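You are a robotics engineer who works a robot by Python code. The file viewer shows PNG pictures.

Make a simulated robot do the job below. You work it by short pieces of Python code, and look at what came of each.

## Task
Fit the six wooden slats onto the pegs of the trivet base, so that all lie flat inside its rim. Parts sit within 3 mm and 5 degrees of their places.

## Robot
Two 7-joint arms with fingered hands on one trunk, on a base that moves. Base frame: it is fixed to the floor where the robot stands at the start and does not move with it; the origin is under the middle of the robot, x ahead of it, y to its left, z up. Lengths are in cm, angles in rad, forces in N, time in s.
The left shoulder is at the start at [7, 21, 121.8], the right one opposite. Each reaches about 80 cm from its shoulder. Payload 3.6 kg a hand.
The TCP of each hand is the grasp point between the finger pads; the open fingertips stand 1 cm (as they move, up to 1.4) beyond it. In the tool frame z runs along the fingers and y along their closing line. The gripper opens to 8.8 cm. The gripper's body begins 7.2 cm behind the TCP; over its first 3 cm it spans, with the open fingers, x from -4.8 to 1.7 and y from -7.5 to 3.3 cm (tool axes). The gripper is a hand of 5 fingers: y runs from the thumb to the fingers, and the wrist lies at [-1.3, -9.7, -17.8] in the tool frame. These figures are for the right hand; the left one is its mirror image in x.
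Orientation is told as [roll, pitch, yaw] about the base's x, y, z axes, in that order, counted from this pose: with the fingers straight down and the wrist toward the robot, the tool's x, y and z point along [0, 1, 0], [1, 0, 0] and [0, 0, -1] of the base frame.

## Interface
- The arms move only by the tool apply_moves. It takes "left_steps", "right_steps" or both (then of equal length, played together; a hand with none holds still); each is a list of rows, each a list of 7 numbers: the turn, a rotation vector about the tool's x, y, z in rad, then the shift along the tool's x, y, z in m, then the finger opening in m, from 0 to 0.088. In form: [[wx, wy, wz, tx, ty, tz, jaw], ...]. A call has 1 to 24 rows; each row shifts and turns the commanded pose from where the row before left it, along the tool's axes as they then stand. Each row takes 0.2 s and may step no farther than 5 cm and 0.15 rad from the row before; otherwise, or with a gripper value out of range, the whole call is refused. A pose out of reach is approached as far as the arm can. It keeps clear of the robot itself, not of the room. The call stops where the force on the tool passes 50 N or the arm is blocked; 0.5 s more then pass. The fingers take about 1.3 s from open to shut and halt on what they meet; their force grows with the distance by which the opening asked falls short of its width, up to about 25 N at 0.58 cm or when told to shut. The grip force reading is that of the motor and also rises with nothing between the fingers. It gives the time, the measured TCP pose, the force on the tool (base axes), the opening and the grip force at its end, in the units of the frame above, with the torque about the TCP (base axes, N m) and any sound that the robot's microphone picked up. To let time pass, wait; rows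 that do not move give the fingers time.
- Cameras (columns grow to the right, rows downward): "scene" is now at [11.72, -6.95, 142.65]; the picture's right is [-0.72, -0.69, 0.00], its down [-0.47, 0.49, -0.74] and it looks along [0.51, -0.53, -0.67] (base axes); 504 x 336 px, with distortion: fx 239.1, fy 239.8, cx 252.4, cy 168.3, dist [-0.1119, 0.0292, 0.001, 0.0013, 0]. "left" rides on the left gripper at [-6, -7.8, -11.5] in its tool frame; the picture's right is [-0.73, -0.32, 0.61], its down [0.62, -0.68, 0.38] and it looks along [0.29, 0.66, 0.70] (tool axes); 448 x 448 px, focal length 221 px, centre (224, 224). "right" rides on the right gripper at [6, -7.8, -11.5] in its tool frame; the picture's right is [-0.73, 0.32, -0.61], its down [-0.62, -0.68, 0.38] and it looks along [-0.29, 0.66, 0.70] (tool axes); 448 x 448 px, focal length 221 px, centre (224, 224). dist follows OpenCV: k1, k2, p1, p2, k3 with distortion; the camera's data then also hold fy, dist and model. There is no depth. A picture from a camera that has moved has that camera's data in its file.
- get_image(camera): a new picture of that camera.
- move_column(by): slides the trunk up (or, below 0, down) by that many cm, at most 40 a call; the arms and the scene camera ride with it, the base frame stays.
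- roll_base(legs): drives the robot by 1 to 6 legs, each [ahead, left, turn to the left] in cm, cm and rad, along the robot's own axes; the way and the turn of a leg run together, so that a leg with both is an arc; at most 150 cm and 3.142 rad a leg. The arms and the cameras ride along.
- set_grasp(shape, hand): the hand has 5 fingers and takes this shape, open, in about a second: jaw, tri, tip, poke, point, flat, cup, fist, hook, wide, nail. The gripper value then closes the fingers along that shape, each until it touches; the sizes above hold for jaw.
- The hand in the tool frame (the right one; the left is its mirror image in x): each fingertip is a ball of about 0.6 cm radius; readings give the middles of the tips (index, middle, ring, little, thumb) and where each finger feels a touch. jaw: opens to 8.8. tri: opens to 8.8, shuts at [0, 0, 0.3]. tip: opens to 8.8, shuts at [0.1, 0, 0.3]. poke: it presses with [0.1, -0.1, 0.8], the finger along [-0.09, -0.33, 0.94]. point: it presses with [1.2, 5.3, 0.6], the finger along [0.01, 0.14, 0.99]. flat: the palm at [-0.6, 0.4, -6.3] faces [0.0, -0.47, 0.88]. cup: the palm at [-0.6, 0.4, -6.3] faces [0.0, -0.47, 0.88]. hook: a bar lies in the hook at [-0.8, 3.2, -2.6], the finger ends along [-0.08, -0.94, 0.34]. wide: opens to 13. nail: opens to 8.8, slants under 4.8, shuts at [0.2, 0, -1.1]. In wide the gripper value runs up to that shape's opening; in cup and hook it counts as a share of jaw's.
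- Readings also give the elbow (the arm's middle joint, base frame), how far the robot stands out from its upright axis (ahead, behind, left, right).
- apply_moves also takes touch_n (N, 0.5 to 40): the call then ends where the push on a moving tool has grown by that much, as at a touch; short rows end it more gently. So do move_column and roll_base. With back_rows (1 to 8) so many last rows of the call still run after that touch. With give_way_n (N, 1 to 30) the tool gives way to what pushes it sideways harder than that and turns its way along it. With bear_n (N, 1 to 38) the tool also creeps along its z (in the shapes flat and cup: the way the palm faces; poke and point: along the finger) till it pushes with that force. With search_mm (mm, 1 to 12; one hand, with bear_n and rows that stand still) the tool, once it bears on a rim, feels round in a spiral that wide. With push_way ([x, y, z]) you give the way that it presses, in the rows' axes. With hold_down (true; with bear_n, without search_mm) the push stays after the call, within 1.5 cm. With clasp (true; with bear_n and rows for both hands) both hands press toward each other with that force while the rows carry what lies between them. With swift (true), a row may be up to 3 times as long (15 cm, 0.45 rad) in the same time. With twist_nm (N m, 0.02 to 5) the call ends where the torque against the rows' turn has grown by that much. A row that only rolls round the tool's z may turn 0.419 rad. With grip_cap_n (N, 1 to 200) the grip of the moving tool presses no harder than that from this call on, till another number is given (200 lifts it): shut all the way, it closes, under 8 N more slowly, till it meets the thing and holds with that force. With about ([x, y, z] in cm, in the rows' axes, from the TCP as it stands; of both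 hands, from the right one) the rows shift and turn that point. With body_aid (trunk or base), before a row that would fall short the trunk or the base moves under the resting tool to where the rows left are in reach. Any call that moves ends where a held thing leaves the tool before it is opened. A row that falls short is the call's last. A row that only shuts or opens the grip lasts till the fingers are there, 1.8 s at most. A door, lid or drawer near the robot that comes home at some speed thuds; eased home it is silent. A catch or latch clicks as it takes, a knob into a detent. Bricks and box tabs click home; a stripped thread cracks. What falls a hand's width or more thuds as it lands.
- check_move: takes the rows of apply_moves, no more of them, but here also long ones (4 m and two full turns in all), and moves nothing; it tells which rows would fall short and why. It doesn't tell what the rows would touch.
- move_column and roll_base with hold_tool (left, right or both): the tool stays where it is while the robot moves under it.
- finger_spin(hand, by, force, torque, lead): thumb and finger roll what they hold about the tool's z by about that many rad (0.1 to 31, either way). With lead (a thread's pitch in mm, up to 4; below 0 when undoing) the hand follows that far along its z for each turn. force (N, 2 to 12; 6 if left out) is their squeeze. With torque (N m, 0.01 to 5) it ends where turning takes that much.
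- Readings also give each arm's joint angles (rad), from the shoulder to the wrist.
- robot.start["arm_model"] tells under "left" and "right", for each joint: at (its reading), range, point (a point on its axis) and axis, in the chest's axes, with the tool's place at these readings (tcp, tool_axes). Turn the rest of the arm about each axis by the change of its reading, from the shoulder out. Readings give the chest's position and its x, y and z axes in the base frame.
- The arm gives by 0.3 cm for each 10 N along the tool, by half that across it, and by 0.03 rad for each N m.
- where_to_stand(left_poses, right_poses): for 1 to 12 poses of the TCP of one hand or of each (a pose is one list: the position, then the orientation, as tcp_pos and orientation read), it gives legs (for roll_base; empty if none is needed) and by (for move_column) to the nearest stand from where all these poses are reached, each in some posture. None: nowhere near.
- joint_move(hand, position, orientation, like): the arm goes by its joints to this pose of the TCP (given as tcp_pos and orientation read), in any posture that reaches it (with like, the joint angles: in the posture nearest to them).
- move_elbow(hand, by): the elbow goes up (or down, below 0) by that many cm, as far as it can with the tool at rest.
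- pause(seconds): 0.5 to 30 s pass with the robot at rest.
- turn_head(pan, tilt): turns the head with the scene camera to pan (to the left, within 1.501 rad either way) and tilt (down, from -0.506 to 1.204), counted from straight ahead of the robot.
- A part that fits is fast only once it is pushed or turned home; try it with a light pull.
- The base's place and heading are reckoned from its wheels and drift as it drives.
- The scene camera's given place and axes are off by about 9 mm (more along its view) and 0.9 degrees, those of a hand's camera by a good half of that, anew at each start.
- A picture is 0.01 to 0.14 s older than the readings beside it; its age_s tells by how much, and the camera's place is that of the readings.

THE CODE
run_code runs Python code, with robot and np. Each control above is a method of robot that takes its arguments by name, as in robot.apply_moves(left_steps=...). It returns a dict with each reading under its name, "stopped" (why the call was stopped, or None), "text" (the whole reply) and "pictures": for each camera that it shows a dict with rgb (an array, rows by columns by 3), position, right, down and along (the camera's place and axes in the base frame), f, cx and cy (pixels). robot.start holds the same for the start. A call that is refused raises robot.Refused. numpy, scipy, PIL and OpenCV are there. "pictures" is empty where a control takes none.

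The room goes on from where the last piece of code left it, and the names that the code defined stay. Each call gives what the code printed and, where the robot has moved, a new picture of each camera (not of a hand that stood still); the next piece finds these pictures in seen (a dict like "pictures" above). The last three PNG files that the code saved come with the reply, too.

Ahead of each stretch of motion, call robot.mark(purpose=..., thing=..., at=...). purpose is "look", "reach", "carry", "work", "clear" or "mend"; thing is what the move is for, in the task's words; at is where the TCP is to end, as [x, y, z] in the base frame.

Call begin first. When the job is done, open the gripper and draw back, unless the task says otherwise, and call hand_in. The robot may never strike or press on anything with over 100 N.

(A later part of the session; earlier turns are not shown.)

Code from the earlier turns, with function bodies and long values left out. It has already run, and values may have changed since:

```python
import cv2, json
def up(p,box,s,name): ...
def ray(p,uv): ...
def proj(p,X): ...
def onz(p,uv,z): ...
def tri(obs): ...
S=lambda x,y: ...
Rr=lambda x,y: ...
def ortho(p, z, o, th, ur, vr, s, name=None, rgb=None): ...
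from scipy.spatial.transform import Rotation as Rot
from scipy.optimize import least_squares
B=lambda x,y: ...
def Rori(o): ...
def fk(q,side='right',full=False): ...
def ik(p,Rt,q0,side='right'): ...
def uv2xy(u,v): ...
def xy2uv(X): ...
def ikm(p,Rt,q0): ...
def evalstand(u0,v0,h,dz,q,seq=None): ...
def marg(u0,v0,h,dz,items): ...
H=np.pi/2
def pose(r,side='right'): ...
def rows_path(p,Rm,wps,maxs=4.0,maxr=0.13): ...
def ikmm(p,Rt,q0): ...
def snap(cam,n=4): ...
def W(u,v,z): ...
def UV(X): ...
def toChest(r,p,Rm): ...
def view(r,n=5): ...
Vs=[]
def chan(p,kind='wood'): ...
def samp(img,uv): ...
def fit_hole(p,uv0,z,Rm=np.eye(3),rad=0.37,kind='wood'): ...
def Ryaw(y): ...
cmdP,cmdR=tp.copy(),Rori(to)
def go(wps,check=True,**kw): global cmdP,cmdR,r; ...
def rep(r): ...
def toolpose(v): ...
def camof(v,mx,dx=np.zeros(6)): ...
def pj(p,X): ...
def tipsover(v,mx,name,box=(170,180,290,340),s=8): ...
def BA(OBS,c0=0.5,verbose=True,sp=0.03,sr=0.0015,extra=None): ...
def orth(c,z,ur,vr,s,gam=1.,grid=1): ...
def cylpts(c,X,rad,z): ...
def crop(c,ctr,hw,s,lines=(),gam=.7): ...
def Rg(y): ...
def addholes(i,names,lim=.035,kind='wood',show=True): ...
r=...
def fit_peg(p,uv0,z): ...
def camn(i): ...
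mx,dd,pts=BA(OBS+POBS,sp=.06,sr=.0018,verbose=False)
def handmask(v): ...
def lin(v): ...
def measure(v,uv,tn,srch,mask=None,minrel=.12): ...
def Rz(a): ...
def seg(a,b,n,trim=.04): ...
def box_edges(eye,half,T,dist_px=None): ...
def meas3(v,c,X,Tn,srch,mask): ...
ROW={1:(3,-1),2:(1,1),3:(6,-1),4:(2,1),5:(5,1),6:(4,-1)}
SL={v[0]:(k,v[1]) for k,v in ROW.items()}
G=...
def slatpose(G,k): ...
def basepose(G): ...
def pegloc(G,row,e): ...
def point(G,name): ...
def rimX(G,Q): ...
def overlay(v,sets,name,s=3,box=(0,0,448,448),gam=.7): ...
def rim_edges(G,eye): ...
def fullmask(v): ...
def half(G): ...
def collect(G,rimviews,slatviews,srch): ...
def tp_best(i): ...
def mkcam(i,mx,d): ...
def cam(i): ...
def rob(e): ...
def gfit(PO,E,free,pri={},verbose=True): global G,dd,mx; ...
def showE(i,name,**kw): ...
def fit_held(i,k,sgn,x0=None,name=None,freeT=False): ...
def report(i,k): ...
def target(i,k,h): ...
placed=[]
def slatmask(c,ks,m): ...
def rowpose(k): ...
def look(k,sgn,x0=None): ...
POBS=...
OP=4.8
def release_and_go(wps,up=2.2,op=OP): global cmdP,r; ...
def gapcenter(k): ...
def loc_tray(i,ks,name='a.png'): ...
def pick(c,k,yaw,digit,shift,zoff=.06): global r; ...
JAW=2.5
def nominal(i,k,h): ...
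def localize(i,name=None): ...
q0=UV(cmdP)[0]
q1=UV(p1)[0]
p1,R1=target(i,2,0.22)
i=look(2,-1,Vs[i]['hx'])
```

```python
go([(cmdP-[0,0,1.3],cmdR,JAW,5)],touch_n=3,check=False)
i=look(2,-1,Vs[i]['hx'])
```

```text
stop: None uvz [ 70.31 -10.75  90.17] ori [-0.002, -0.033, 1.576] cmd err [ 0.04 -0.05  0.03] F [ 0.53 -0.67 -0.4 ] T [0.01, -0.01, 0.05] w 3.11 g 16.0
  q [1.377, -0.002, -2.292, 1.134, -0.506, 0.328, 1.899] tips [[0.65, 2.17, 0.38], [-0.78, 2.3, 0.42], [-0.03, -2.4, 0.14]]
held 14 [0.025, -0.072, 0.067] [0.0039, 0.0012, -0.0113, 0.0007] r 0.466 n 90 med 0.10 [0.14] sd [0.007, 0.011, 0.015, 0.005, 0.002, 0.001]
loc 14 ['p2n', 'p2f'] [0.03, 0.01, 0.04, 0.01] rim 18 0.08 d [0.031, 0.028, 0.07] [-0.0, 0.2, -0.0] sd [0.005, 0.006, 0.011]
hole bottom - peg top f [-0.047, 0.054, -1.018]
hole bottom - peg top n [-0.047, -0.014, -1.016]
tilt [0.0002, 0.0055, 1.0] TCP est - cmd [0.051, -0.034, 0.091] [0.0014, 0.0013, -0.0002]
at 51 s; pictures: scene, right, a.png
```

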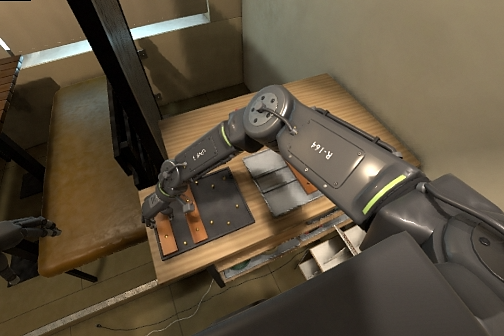

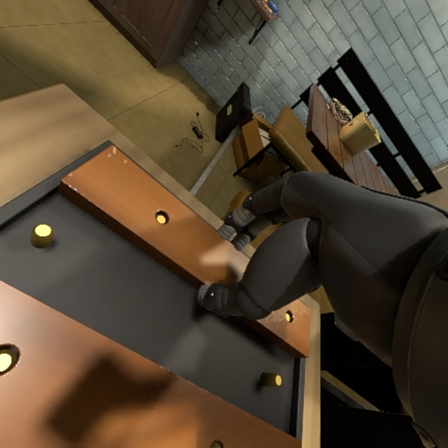

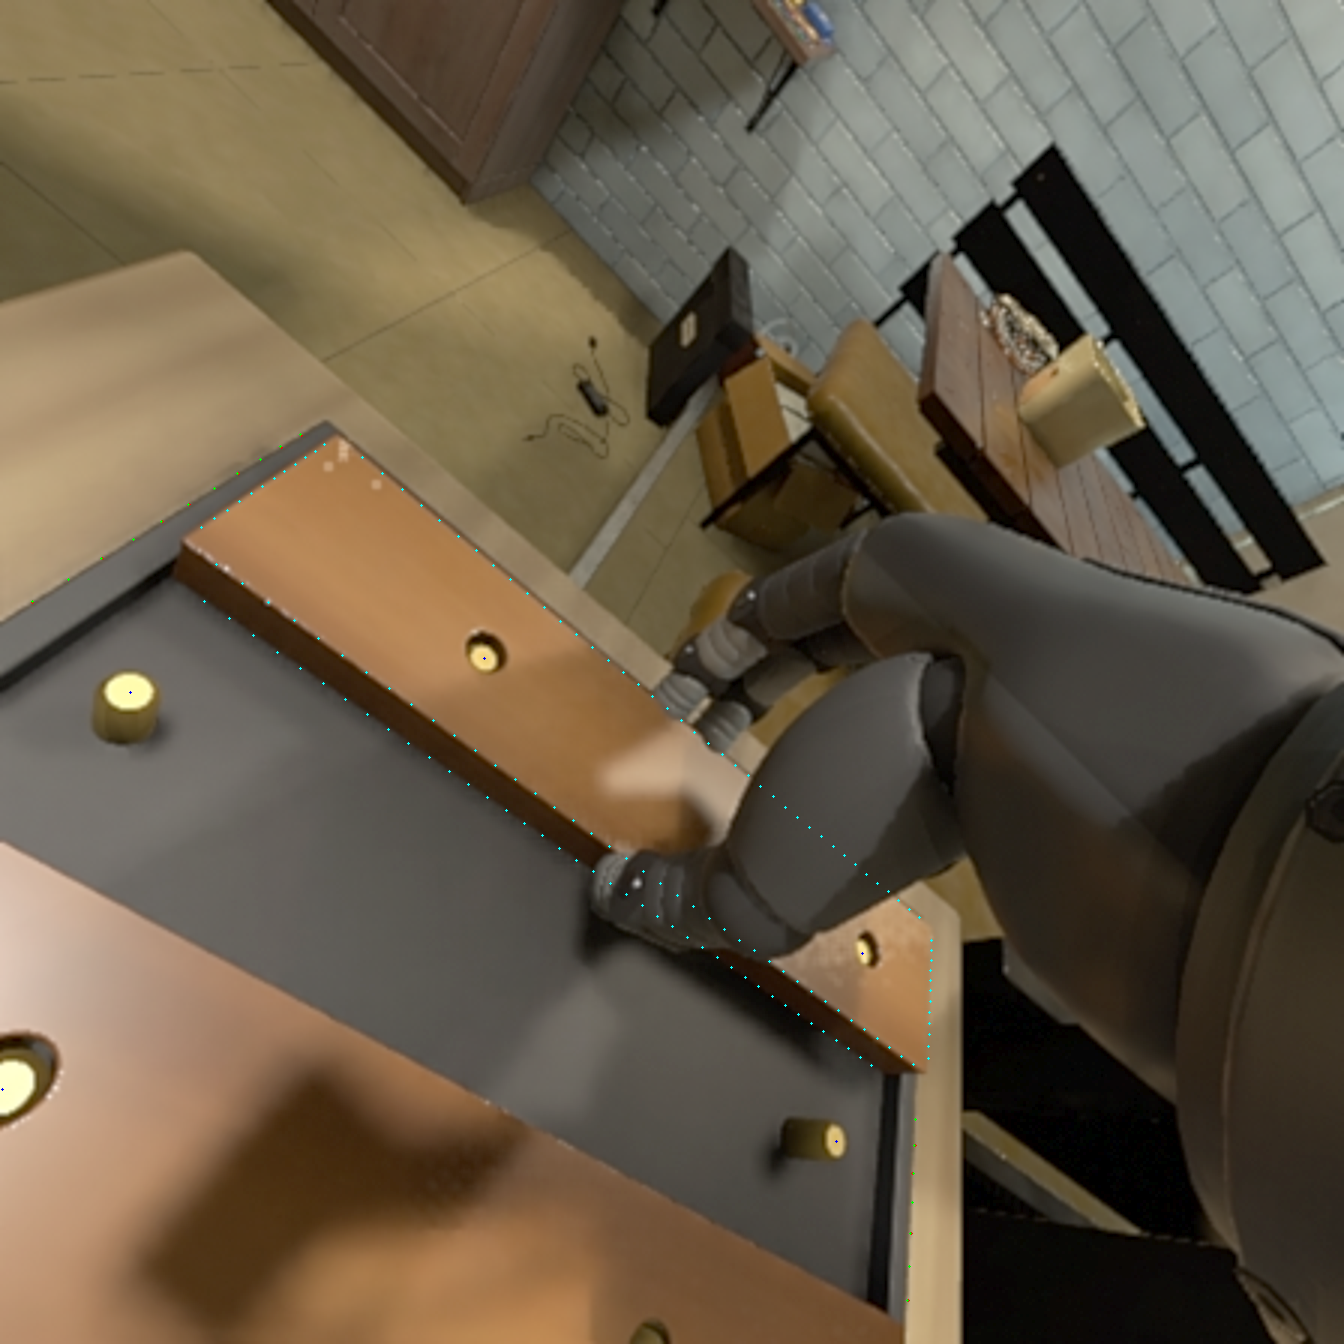

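```python
placed.append(2)
robot.mark(purpose='clear',thing='second wooden slat',at=[float(a) for a in cmdP+[0,0,3.5]])
q0=UV(cmdP)[0]
go([(cmdP,cmdR,OP,1),(cmdP+[0,0,1.8],cmdR,OP,1),(W(q0[0],q0[1]-1.5,q0[2]+4),cmdR,OP,1)],check=False)
def fit_placed(i,ks,name=None):
    """free pose of placed slats against the pegs in the same picture"""
    v=Vs[i];c=cam(i);mask=fullmask(v);an=np.linspace(0,2*np.pi,20,endpoint=False);S_=[]
    for k in ks:
        t0,R0_=rowpose(k);x=np.zeros(6);un=lambda x:(t0+basepose(G)[1]@x[:3],basepose(G)[1]@Rot.from_rotvec(x[3:]).as_matrix()@basepose(G)[1].T@R0_)
        for srch in(4,2.5,2):
            t,Rm=un(x);Q,T_=box_edges(Rm.T@(c['position']-t),half(G)[:2],G['T']);top=Q[:,2]==0;Xl=(Q*half(G))[top];T_=T_[top]
            for e in 'fn':
                Xl=np.vstack([Xl,np.array([G[e+str(k)],0,0])+.465*np.c_[np.cos(an),np.sin(an),0*an]]);T_=np.vstack([T_,np.c_[-np.sin(an),np.cos(an),0*an]])
            m,nn,ok=meas3(v,c,t+Xl@Rm.T,T_@Rm.T,srch,mask);Xl,m,nn=Xl[ok],m[ok],nn[ok]
            def f(x,raw=False):
                t,Rm=un(x);a=((pj(c,t+Xl@Rm.T)-m)*nn).sum(1)
                return a if raw else np.r_[.4*rob(a/(.12*srch)),x/[.06,.06,.4,.03,.04,.008]]
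            s=least_squares(f,x,x_scale='jac');x=s.x
        print('slat',k,'row',ROW[k][0],'off',x[:3].round(2).tolist(),'deg',np.degrees(x[3:]).round(1).tolist(),'n',len(Xl),'med %.2f'%np.median(np.abs(f(x,True))))
        t,Rm=rowpose(k);S_.append((pj(c,t+Xl@Rm.T),(0,255,0)))
    if name:overlay(v,S_,name)
Vs.append(view(r));j=len(Vs)-1;localize(j);fit_placed(j,[2,1],'a.png')
```

```text
stop: None uvz [ 70.33 -12.23  94.46] ori [-0.004, -0.033, 1.576] cmd err [ 0.05 -0.03  0.32] F [-0.22  0.35 -0.5 ] T [-0.03, -0.03, -0.01] w 4.83 g 0.1
  q [1.515, 0.068, -2.307, 1.311, -0.529, 0.302, 1.983] tips [[0.71, 2.86, 0.41], [-0.7, 2.99, 0.4], [-0.02, -3.13, 0.3]]
loc 15 ['p1n', 'p2n', 'p2f', 'p3n', 'p3f'] [0.08, 0.01, -0.03, 0.02, -0.04, 0.01, 0.1, 0.01, -0.08, 0.0] rim 33 0.09 d [0.011, -0.019, -0.054] [0.4, 0.3, -0.3] sd [0.007, 0.007, 0.01]
slat 2 row 1 off [-0.03, 0.0, -0.04] deg [-0.4, -0.0, -0.1] n 96 med 0.06
slat 1 row 3 off [-0.09, 0.06, 0.0] deg [-1.0, -1.4, -0.2] n 106 med 0.18
at 53 s; pictures: scene, right, a.png
```

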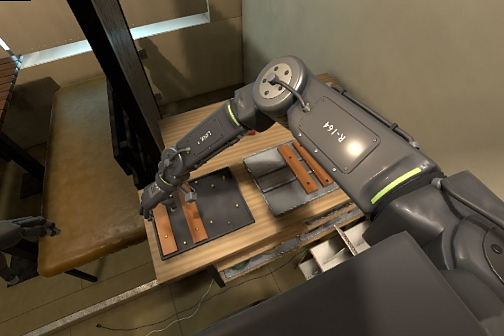

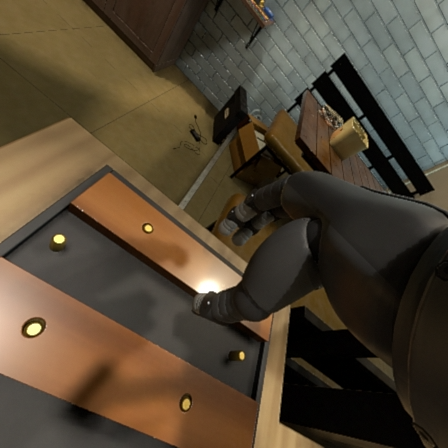

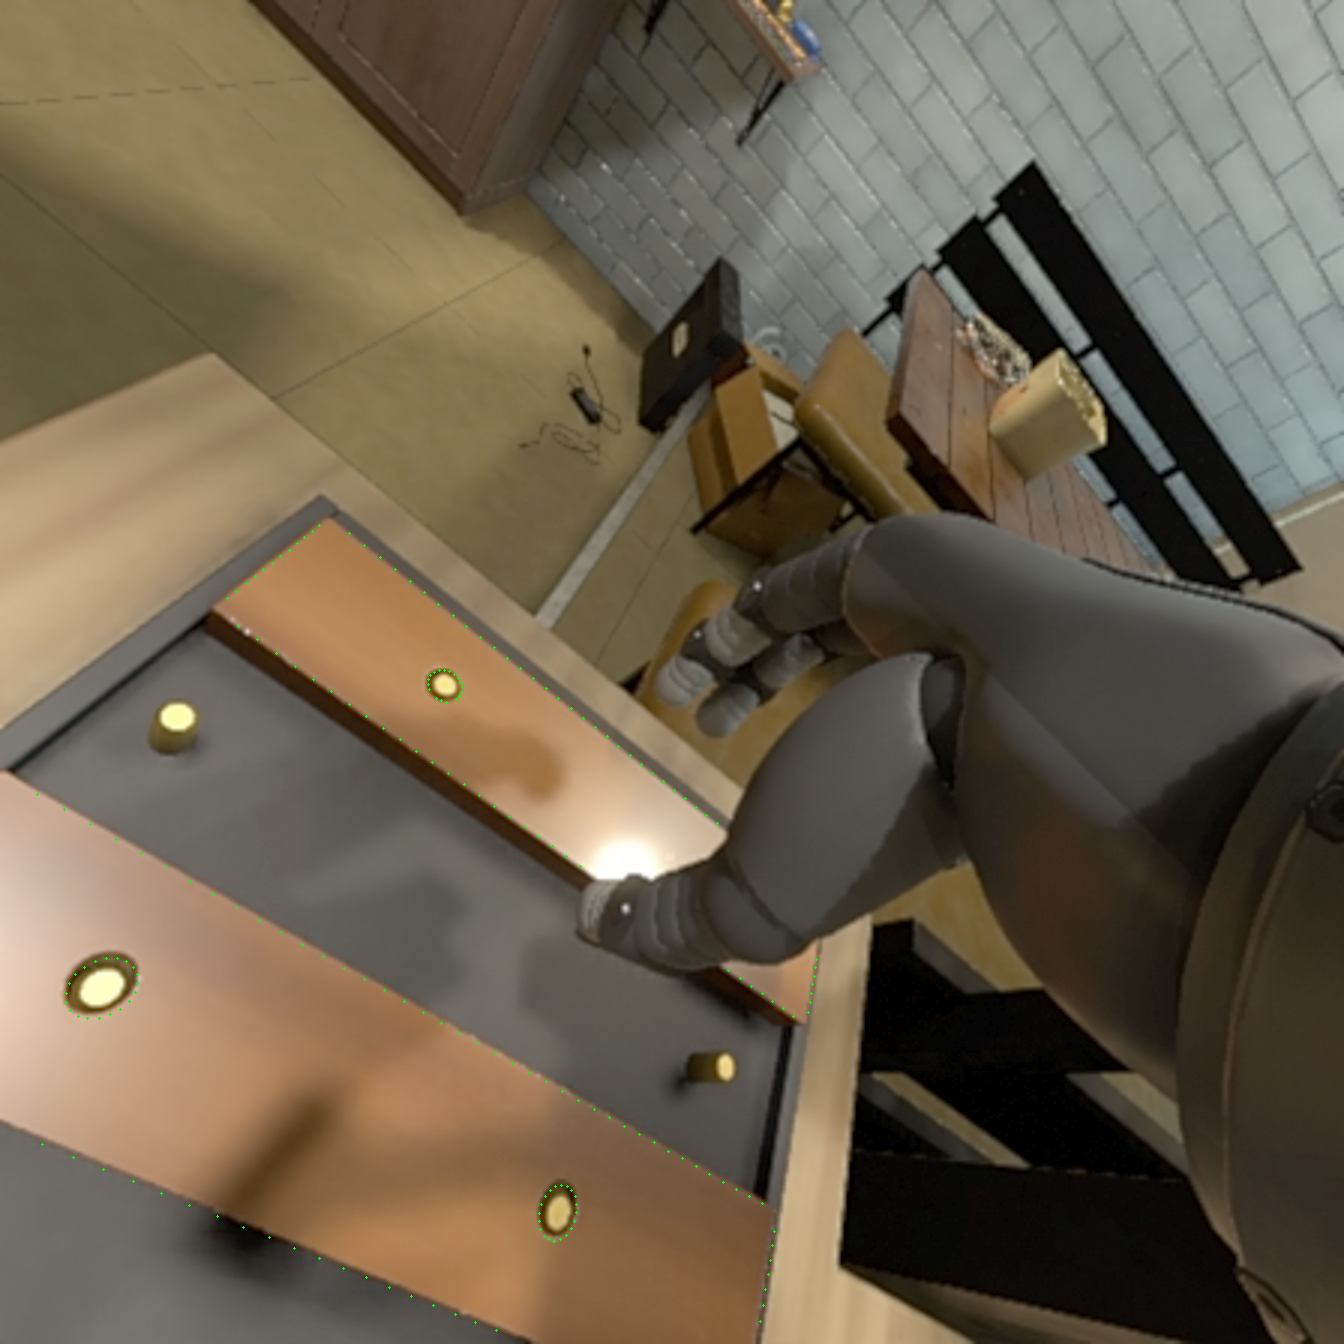

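```python
POBS+=Vs[j]['PO']
def resync():
    """take the tracked command from the last picture's estimate"""
    global cmdP
    cmdP=cam(len(Vs)-1)['T'].copy()
resync()
k=3;hv=G['v3']+.1
robot.mark(purpose='reach',thing='third wooden slat',at=[float(a) for a in W(G['u3'],hv,90.8)])
if go([(W(70.6,-34,97),Rg(0),OP,11),(W(G['u3'],hv+1.5,95),Rg(-H+.15),OP,10),(W(G['u3'],hv,92.8),Rg(-H+G['y3']),OP,2)]):
    Vs.append(view(r));c=loc_tray(len(Vs)-1,[3,4]);print(gapcenter(3),G['v3']-G['v4']-4)
```

```text
stop: None uvz [ 70.66 -55.87  92.79] ori [-0.003, -0.035, -1.554] cmd err [-0.32 -0.05 -0.01] F [-0.66  0.42 -0.8 ] T [-0.03, 0.01, 0.02] w 4.83 g 0.0
  q [1.478, 0.717, -2.276, 1.587, 1.059, -1.395, 2.679] tips [[0.75, 2.93, 0.41], [-0.7, 2.99, 0.4], [-0.02, -3.13, 0.3]]
d [-0.    0.   -0.02] [-0.7 -0.8 -0.6] {3: [-0.015, -0.008, 0.001], 4: [0.016, 0.005, 0.001]} [(101, 0.14), (70, 0.06)]
TCP [ 70.66 -55.9   92.7 ] est-cmd [-0.33 -0.09 -0.1 ] [0.0005, 0.0016, -0.0041] tips [[71.45, -58.83, 92.4], [70.0, -58.92, 92.41], [70.58, -52.79, 92.3]]
-58.94042752991208 2.031201754528425
at 58 s; pictures: scene, right, a.png
```

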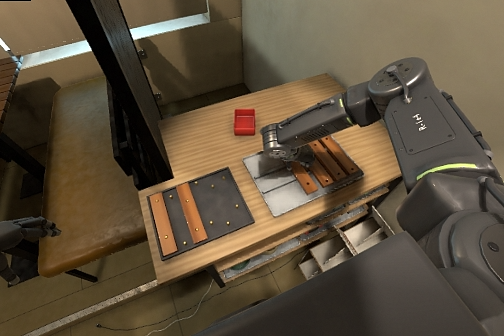

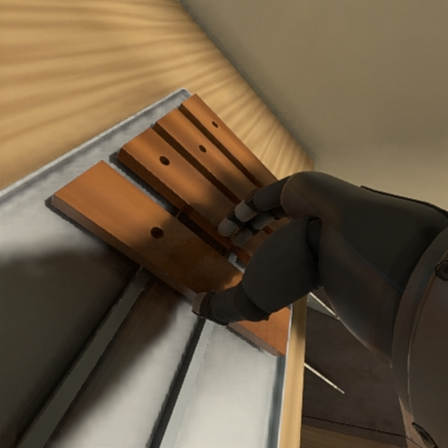

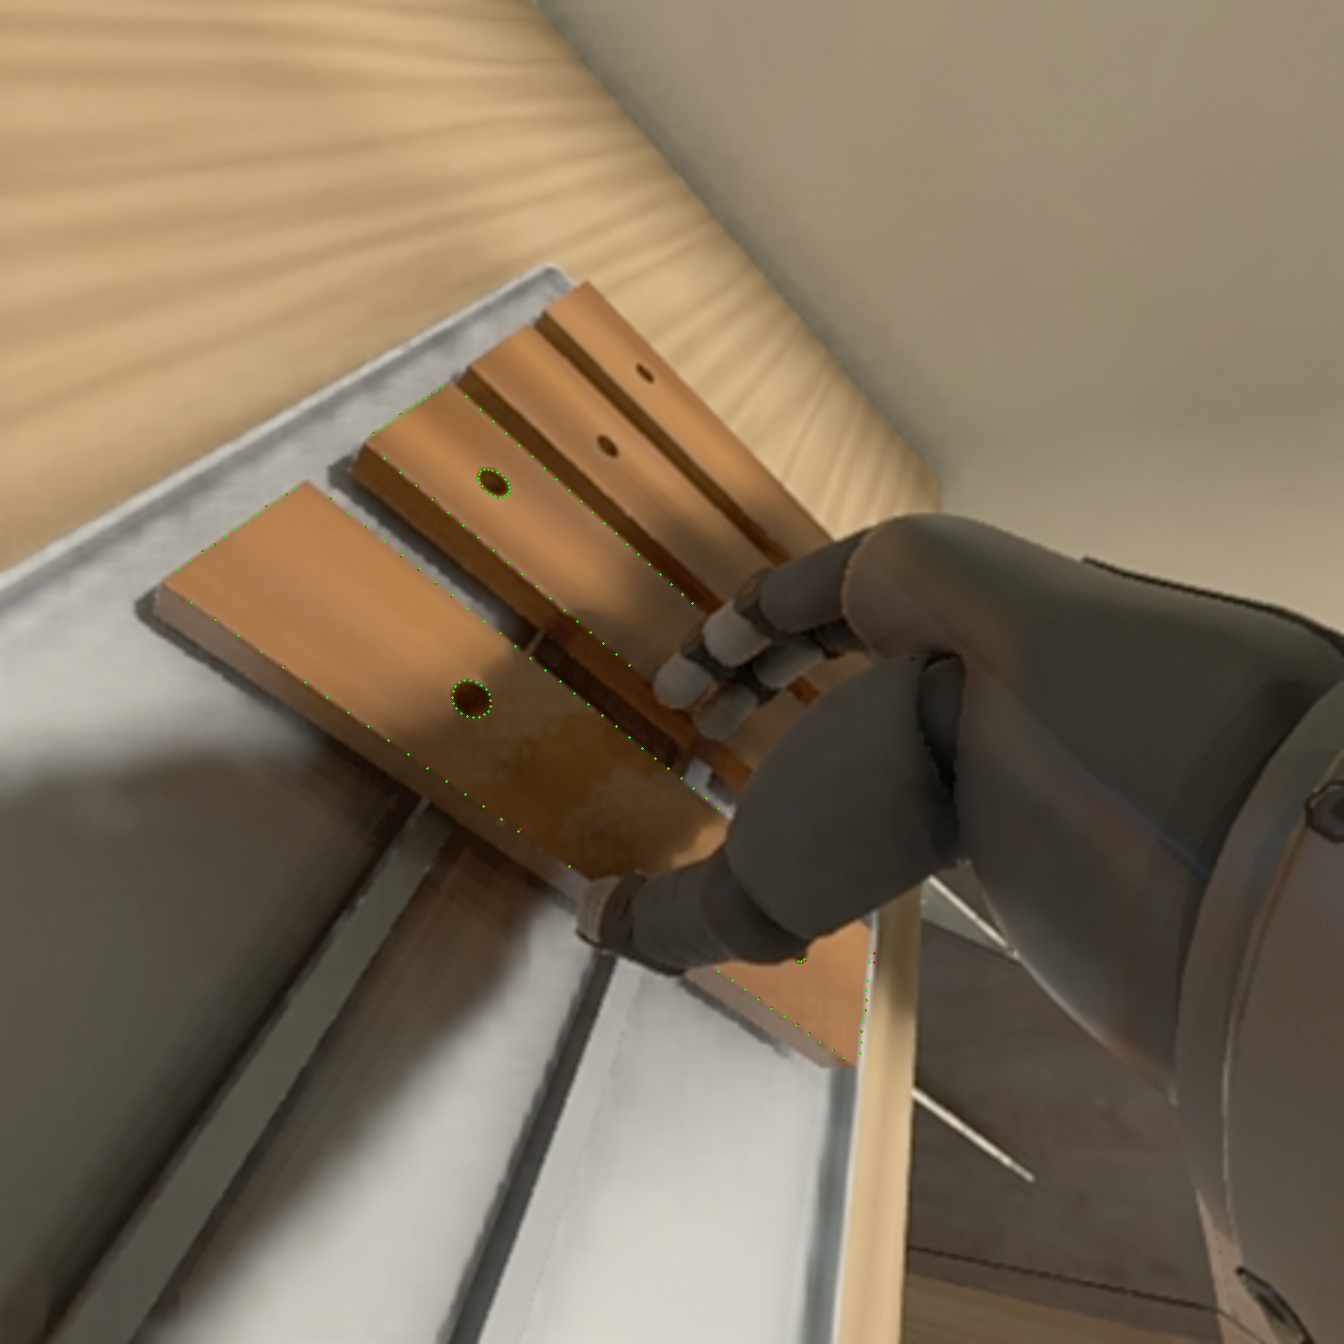

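```python
if pick(c,3,-H,'fingers',.1):
    v=view(r);v['held']=1;Vs.append(v);i=len(Vs)-1;fit_held(i,3,1,name='a.png')
```

```text
stop: None uvz [ 71.2  -55.88  90.83] ori [-0.001, -0.037, -1.554] cmd err [-0.09 -0.1  -0.03] F [-0.28  0.86  0.7 ] T [-0.03, 0.01, -0.06] w 4.84 g 0.1
  q [1.422, 0.681, -2.265, 1.508, 1.051, -1.361, 2.672] tips [[0.75, 2.93, 0.41], [-0.7, 2.99, 0.4], [-0.02, -3.13, 0.3]]
stop: None uvz [ 71.16 -55.92  90.79] ori [-0.001, -0.034, -1.552] cmd err [-0.13 -0.14 -0.07] F [-0.76  0.07  0.1 ] T [0.0, -0.01, -0.01] w 3.32 g 16.0
  q [1.422, 0.682, -2.265, 1.508, 1.051, -1.36, 2.672] tips [[0.69, 2.27, 0.28], [-0.85, 2.21, 0.36], [-0.04, -2.43, 0.21]]
[[0.67, 2.03, 0.28], [-0.84, 2.07, 0.24], None, None, [0.01, -2.05, 0.2]]
held 17 [-0.117, 0.015, -0.027] [0.0003, 0.0025, 0.0163, 0.0002] r 0.463 n 97 med 0.08 [0.14] sd [0.007, 0.009, 0.013, 0.004, 0.002, 0.001]
at 61 s; pictures: scene, right, a.png
```

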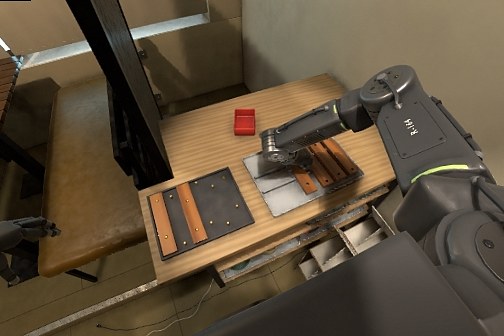

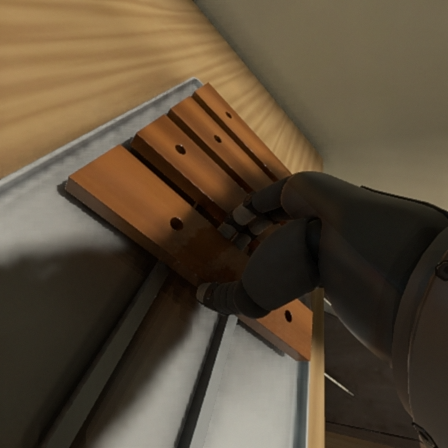

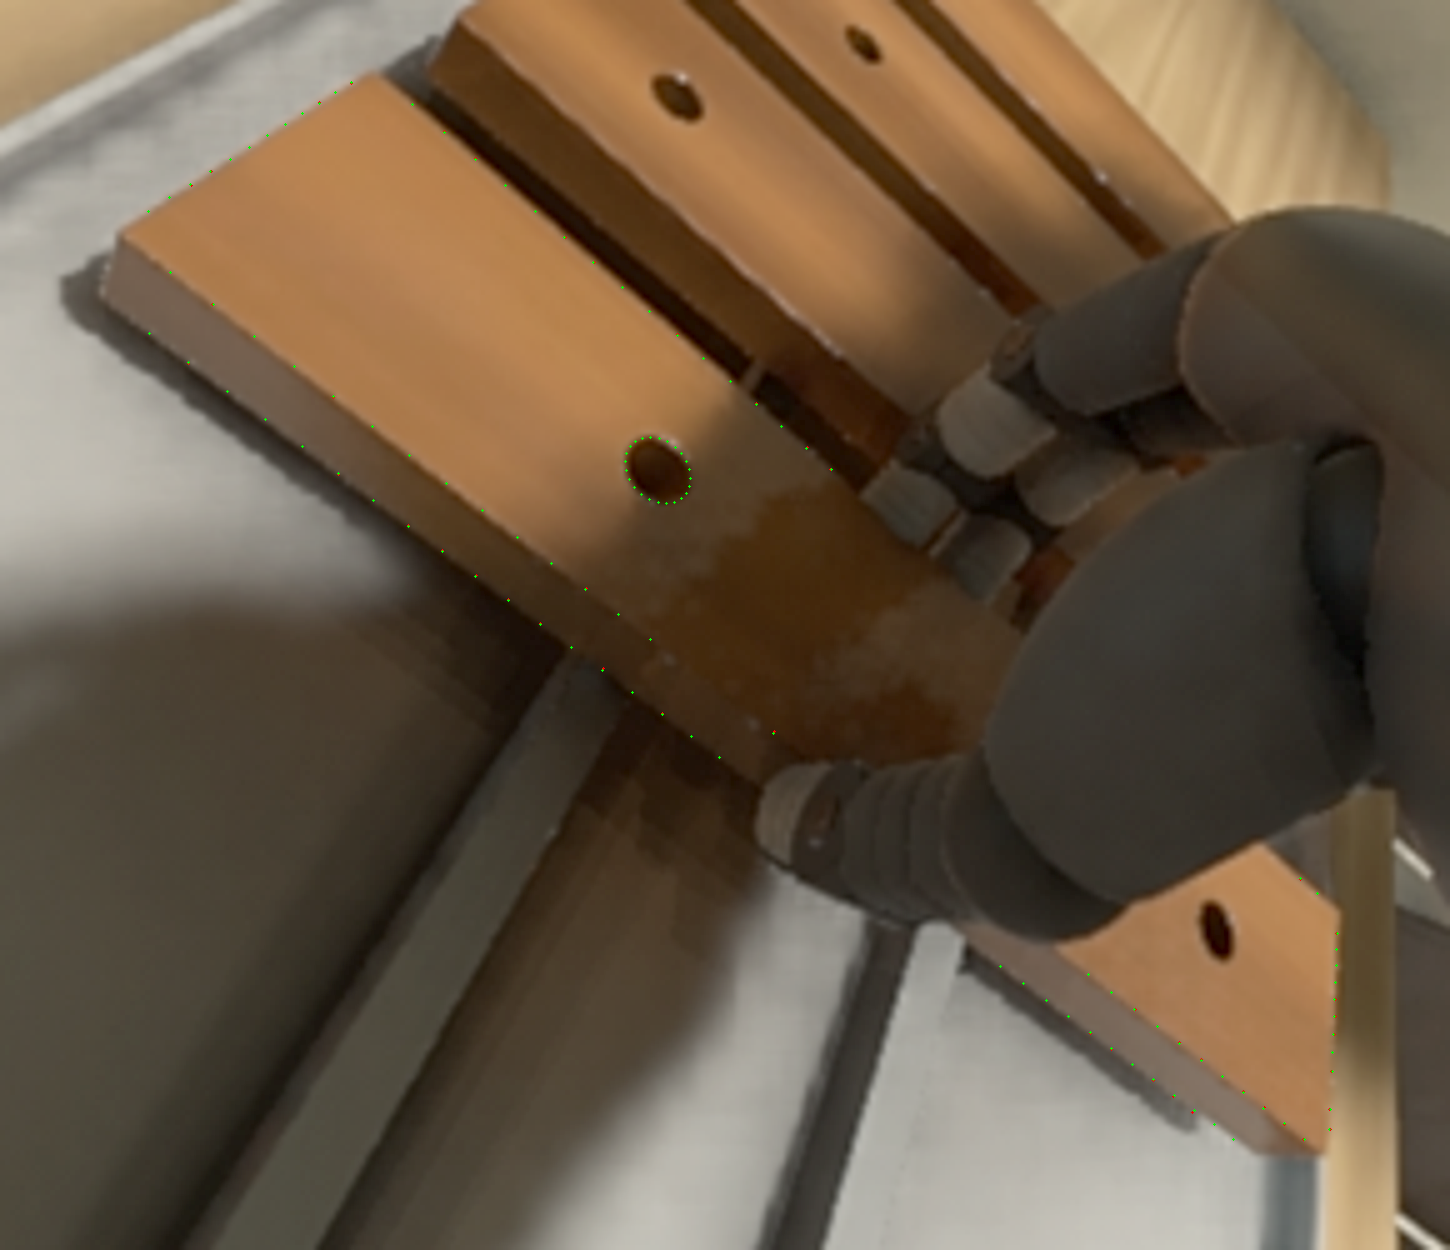

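```python
HELD=np.array([(168,548),(345,422),(965,915),(968,1098),(890,1098),(165,598)])/3
cmdP=(Vs[i]['tp']+toolpose(Vs[i])[0])/2
p1,R1=nominal(i,3,1.3);print(UV(p1))
robot.mark(purpose='carry',thing='third wooden slat',at=[float(a) for a in p1-[0,0,2.3]])
q0=UV(cmdP)[0];q1=UV(p1)[0]
if go([(cmdP+[0,0,2.4],cmdR,JAW,2),(W(70.7,(q0[1]+q1[1])/2,95.5),Rg(0.01),JAW,11),(p1,R1,JAW,11)]):
    i=look(3,1,Vs[i]['hx'])
```

```text
[[ 70.47 -32.84  92.45]]
stop: None uvz [ 70.57 -32.69  92.47] ori [0.0, -0.035, 1.591] cmd err [0.09 0.14 0.02] F [ 1.2  -0.14  0.4 ] T [0.02, 0.0, -0.01] w 3.23 g 16.2
  q [1.588, 0.492, -2.505, 1.464, -0.061, 0.436, 1.225] tips [[0.69, 2.27, 0.28], [-0.71, 2.33, 0.3], [-0.04, -2.43, 0.21]]
held 18 [-0.125, 0.022, -0.027] [0.0042, 0.0098, -0.0004, -0.0002] r 0.464 n 99 med 0.07 [0.07] sd [0.006, 0.009, 0.013, 0.004, 0.002, 0.001]
loc 18 [] [] rim 75 0.07 d [-0.106, -0.056, 0.004] [0.5, 0.7, 0.4] sd [0.017, 0.021, 0.043]
hole bottom - peg top n [-0.011, 0.02, 1.365]
hole bottom - peg top f [-0.014, 0.144, 1.256]
tilt [0.0097, 0.0042, 0.9999] TCP est - cmd [-0.008, 0.066, 0.024] [0.0008, 0.003, -0.0059]
at 67 s; pictures: scene, right, a.png
```

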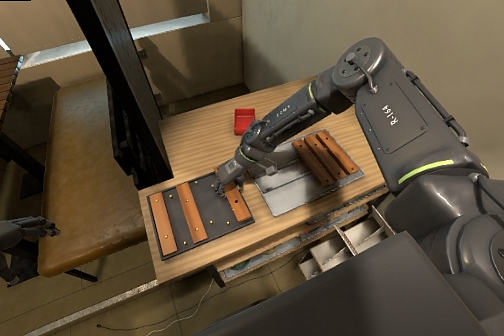

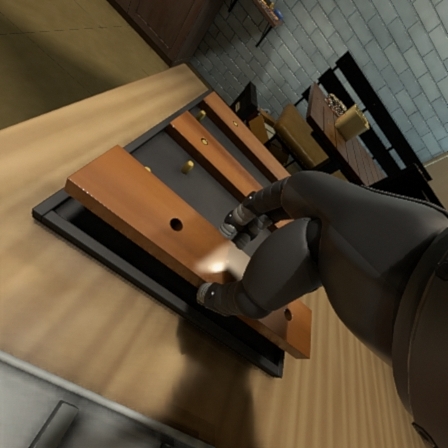

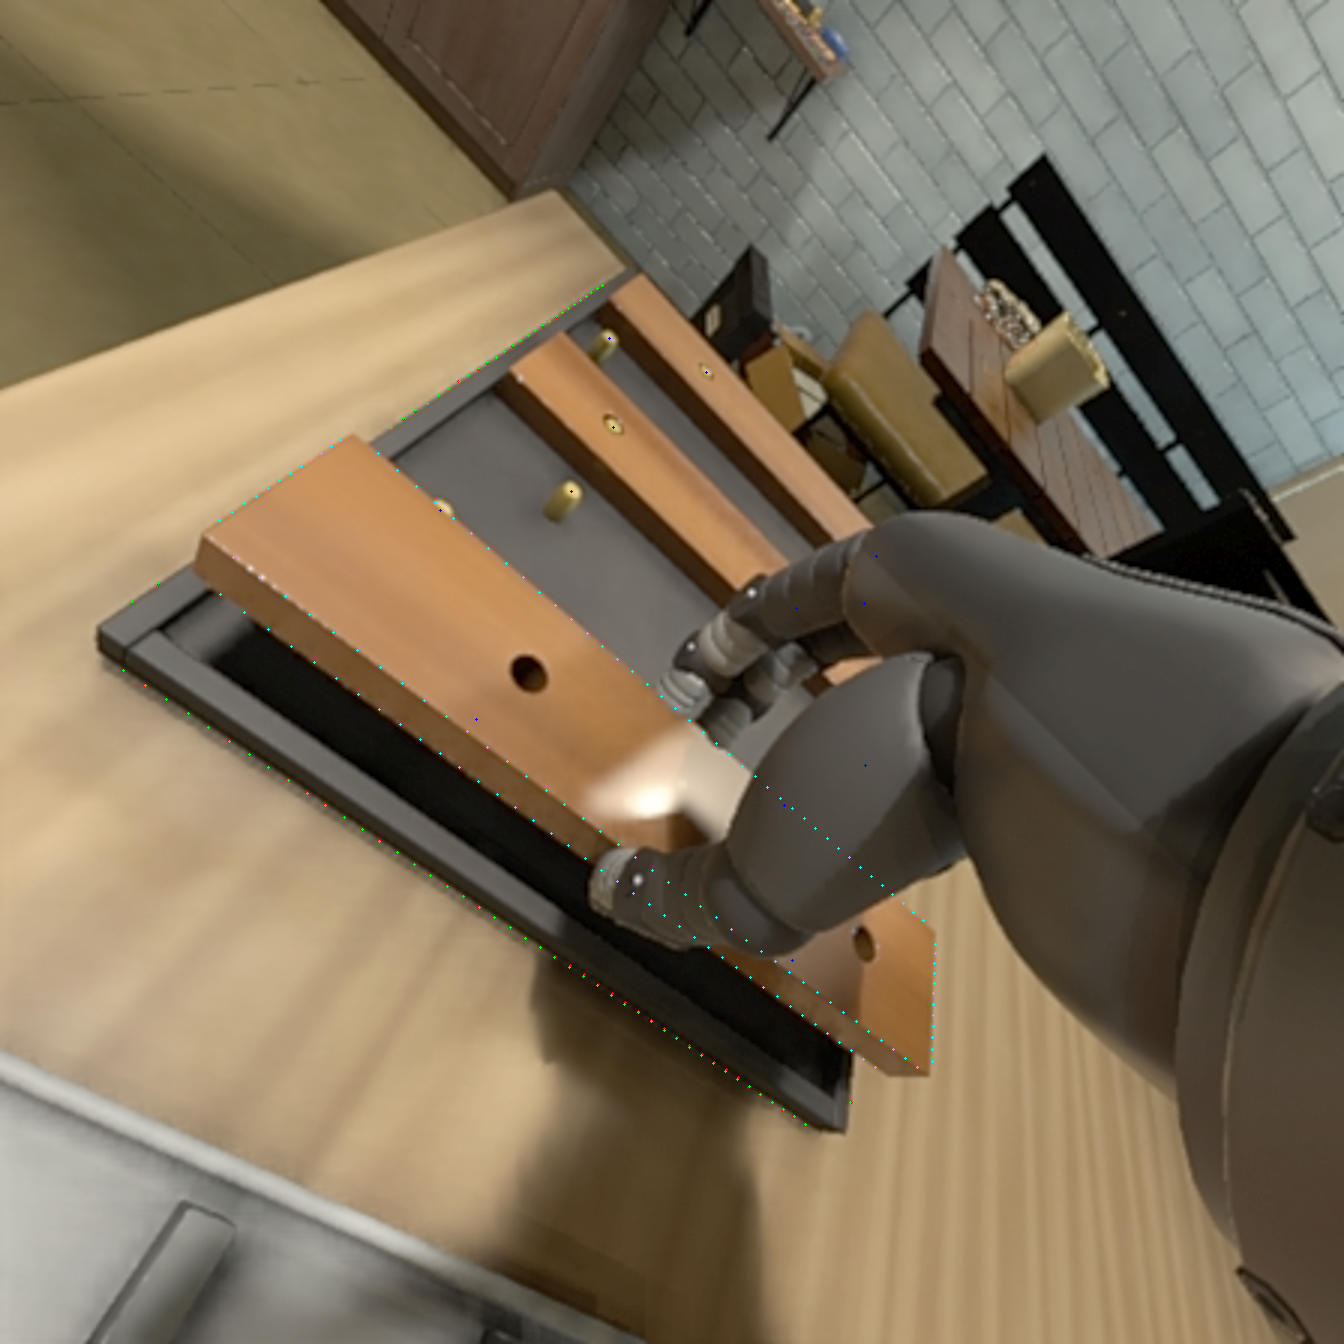

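```python
c=cam(i)
for n in('p4n','p3n','p2n'):
    X=point(G,n);uv=pj(c,X)[0];g=fit_peg(c,uv,X[2]);print(n,g[0]-uv,g[1:])
p1,R1=target(i,3,0.25)
go([(p1,R1,JAW,2)],touch_n=3,check=False)
i=look(3,1,Vs[i]['hx'])
c=cam(i)
for n in('p5n','p4n','p3n'):
    X=point(G,n);uv=pj(c,X)[0];g=fit_peg(c,uv,X[2]);print(n,g[0]-uv,g[1:])
```

```text
p4n [ 0.41 -0.28] (0.29389527540944815, 0.015542589024922806)
p3n [ 0.4  -0.33] (0.2679416174553915, 0.017091799632559114)
p2n [ 0.41 -0.3 ] (0.3056986178388, 0.021135858799815322)
stop: None uvz [ 70.51 -32.7   91.49] ori [-0.011, -0.039, 1.584] cmd err [0.03 0.2  0.11] F [ 0.34 -0.73 -0.9 ] T [-0.02, 0.02, 0.0] w 3.23 g 15.9
  q [1.541, 0.51, -2.461, 1.443, -0.115, 0.424, 1.244] tips [[0.69, 2.27, 0.28], [-0.71, 2.33, 0.3], [-0.04, -2.43, 0.21]]
held 19 [-0.097, -0.045, -0.13] [0.019, 0.0181, -0.0061, -0.0008] r 0.462 n 99 med 0.13 [0.14] sd [0.007, 0.011, 0.014, 0.004, 0.002, 0.001]
loc 19 ['p5n'] [-0.01, 0.08] rim 67 0.07 d [0.015, -0.031, -0.026] [-0.0, 0.0, 0.0] sd [0.01, 0.013, 0.025]
hole bottom - peg top n [0.028, -0.036, 0.424]
hole bottom - peg top f [0.026, 0.056, 0.353]
tilt [0.0063, 0.0146, 0.9999] TCP est - cmd [0.056, 0.153, 0.072] [0.0006, 0.0012, -0.0036]
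p5n [ 0.01 -0.08] (0.28698988756394433, 0.007539663868542521)
p4n [-0.1  -0.08] (0.2982087006555409, 0.0146655311534298)
p3n [-0.16 -0.04] (0.25868926497540345, 0.011386724310603068)
at 68 s; pictures: scene, right, a.png
```

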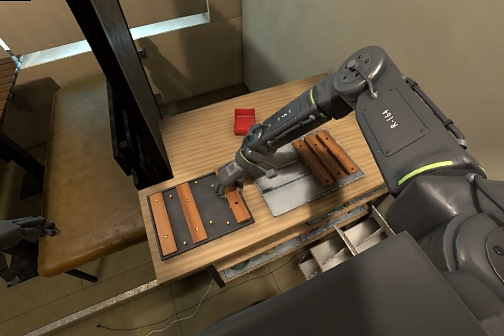

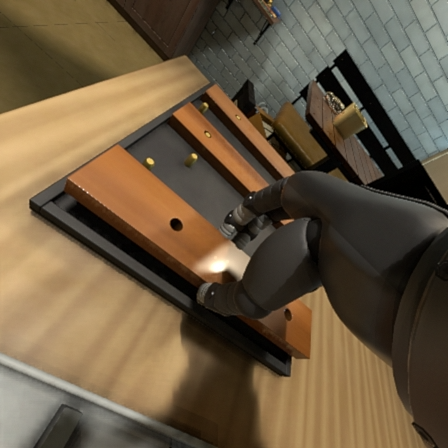

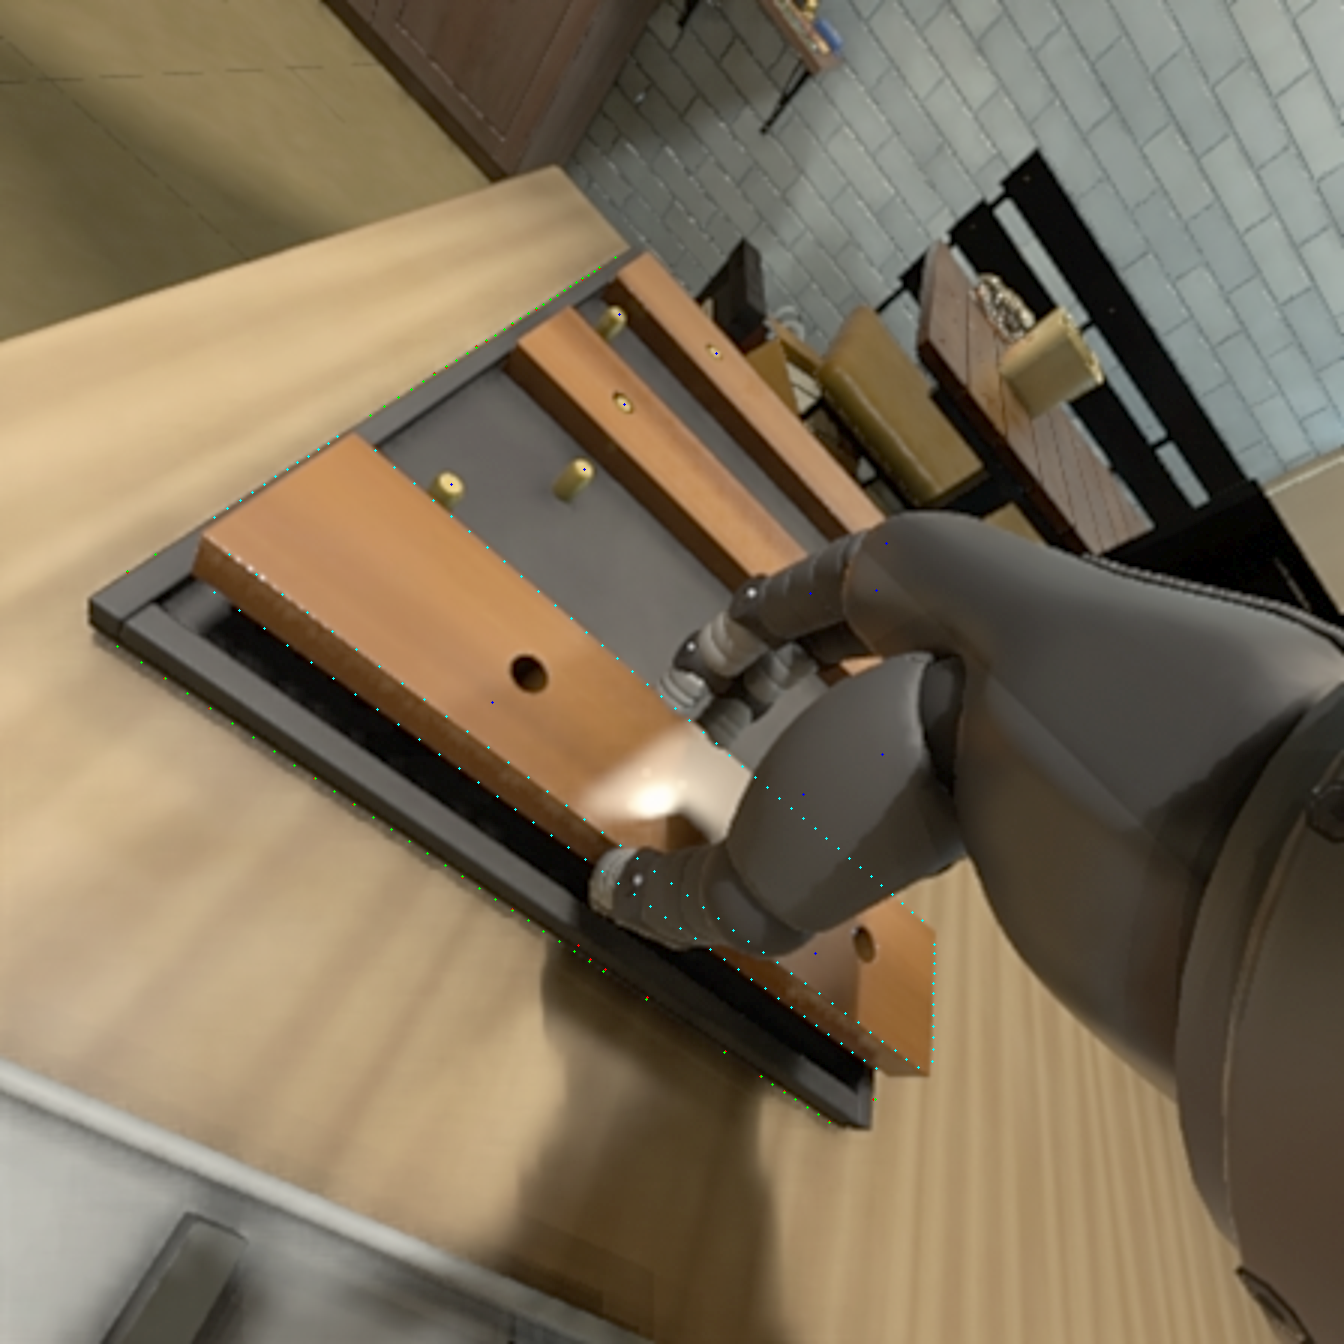

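```python
Vs[i]['hpose']=Vs[i-1]['hpose'];Vs[i]['hx']=Vs[i-1]['hx'];report(i,3)
def insert(i,k,depth,gain=.6):
    p1,R1=target(i,k,0.1);d=p1-cmdP;d[:2]*=gain;p1=cmdP+d
    R1=Rot.from_rotvec(.8*Rot.from_matrix(R1@cmdR.T).as_rotvec()).as_matrix()@cmdR
    go([(p1,R1,JAW,1),(p1-[0,0,depth+.1],R1,JAW,int(np.ceil((depth+.1)/.25)))],touch_n=3,check=False)
insert(i,3,1.0)
i=look(3,1,Vs[i]['hx'])
```

```text
hole bottom - peg top n [0.066, 0.079, 0.29]
hole bottom - peg top f [0.065, 0.105, 0.31]
tilt [-0.0018, -0.0002, 1.0] TCP est - cmd [0.056, 0.153, 0.072] [0.0006, 0.0012, -0.0036]
stop: stopped in row 6 (right hand): the force on the tool changed by as much as was asked; the commanded pose now lies on the row's line, as far along as the tool got uvz [ 70.43 -32.82  90.31] ori [-0.012, -0.037, 1.584] cmd err [-0.01  0.14  0.23] F [ 0.6  -0.54  0.5 ] T [-0.05, 0.02, 0.0] w 3.23 g 16.1
  q [1.463, 0.539, -2.368, 1.412, -0.286, 0.433, 1.349] tips [[0.69, 2.27, 0.28], [-0.71, 2.33, 0.3], [-0.04, -2.43, 0.21]]
held 20 [-0.143, 0.052, 0.003] [-0.0024, 0.0061, -0.005, -0.0007] r 0.468 n 100 med 0.09 [0.11] sd [0.007, 0.01, 0.013, 0.004, 0.002, 0.001]
loc 20 ['p5n'] [0.08, 0.03] rim 76 0.06 d [-0.021, -0.009, 0.052] [0.7, 0.8, -0.2] sd [0.009, 0.014, 0.025]
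hole bottom - peg top n [-0.037, 0.057, -0.832]
hole bottom - peg top f [-0.038, 0.127, -0.77]
tilt [-0.0055, -0.0047, 1.0] TCP est - cmd [-0.032, 0.163, 0.292] [-0.0017, 0.0005, -0.0021]
at 70 s; pictures: scene, right, a.png
```

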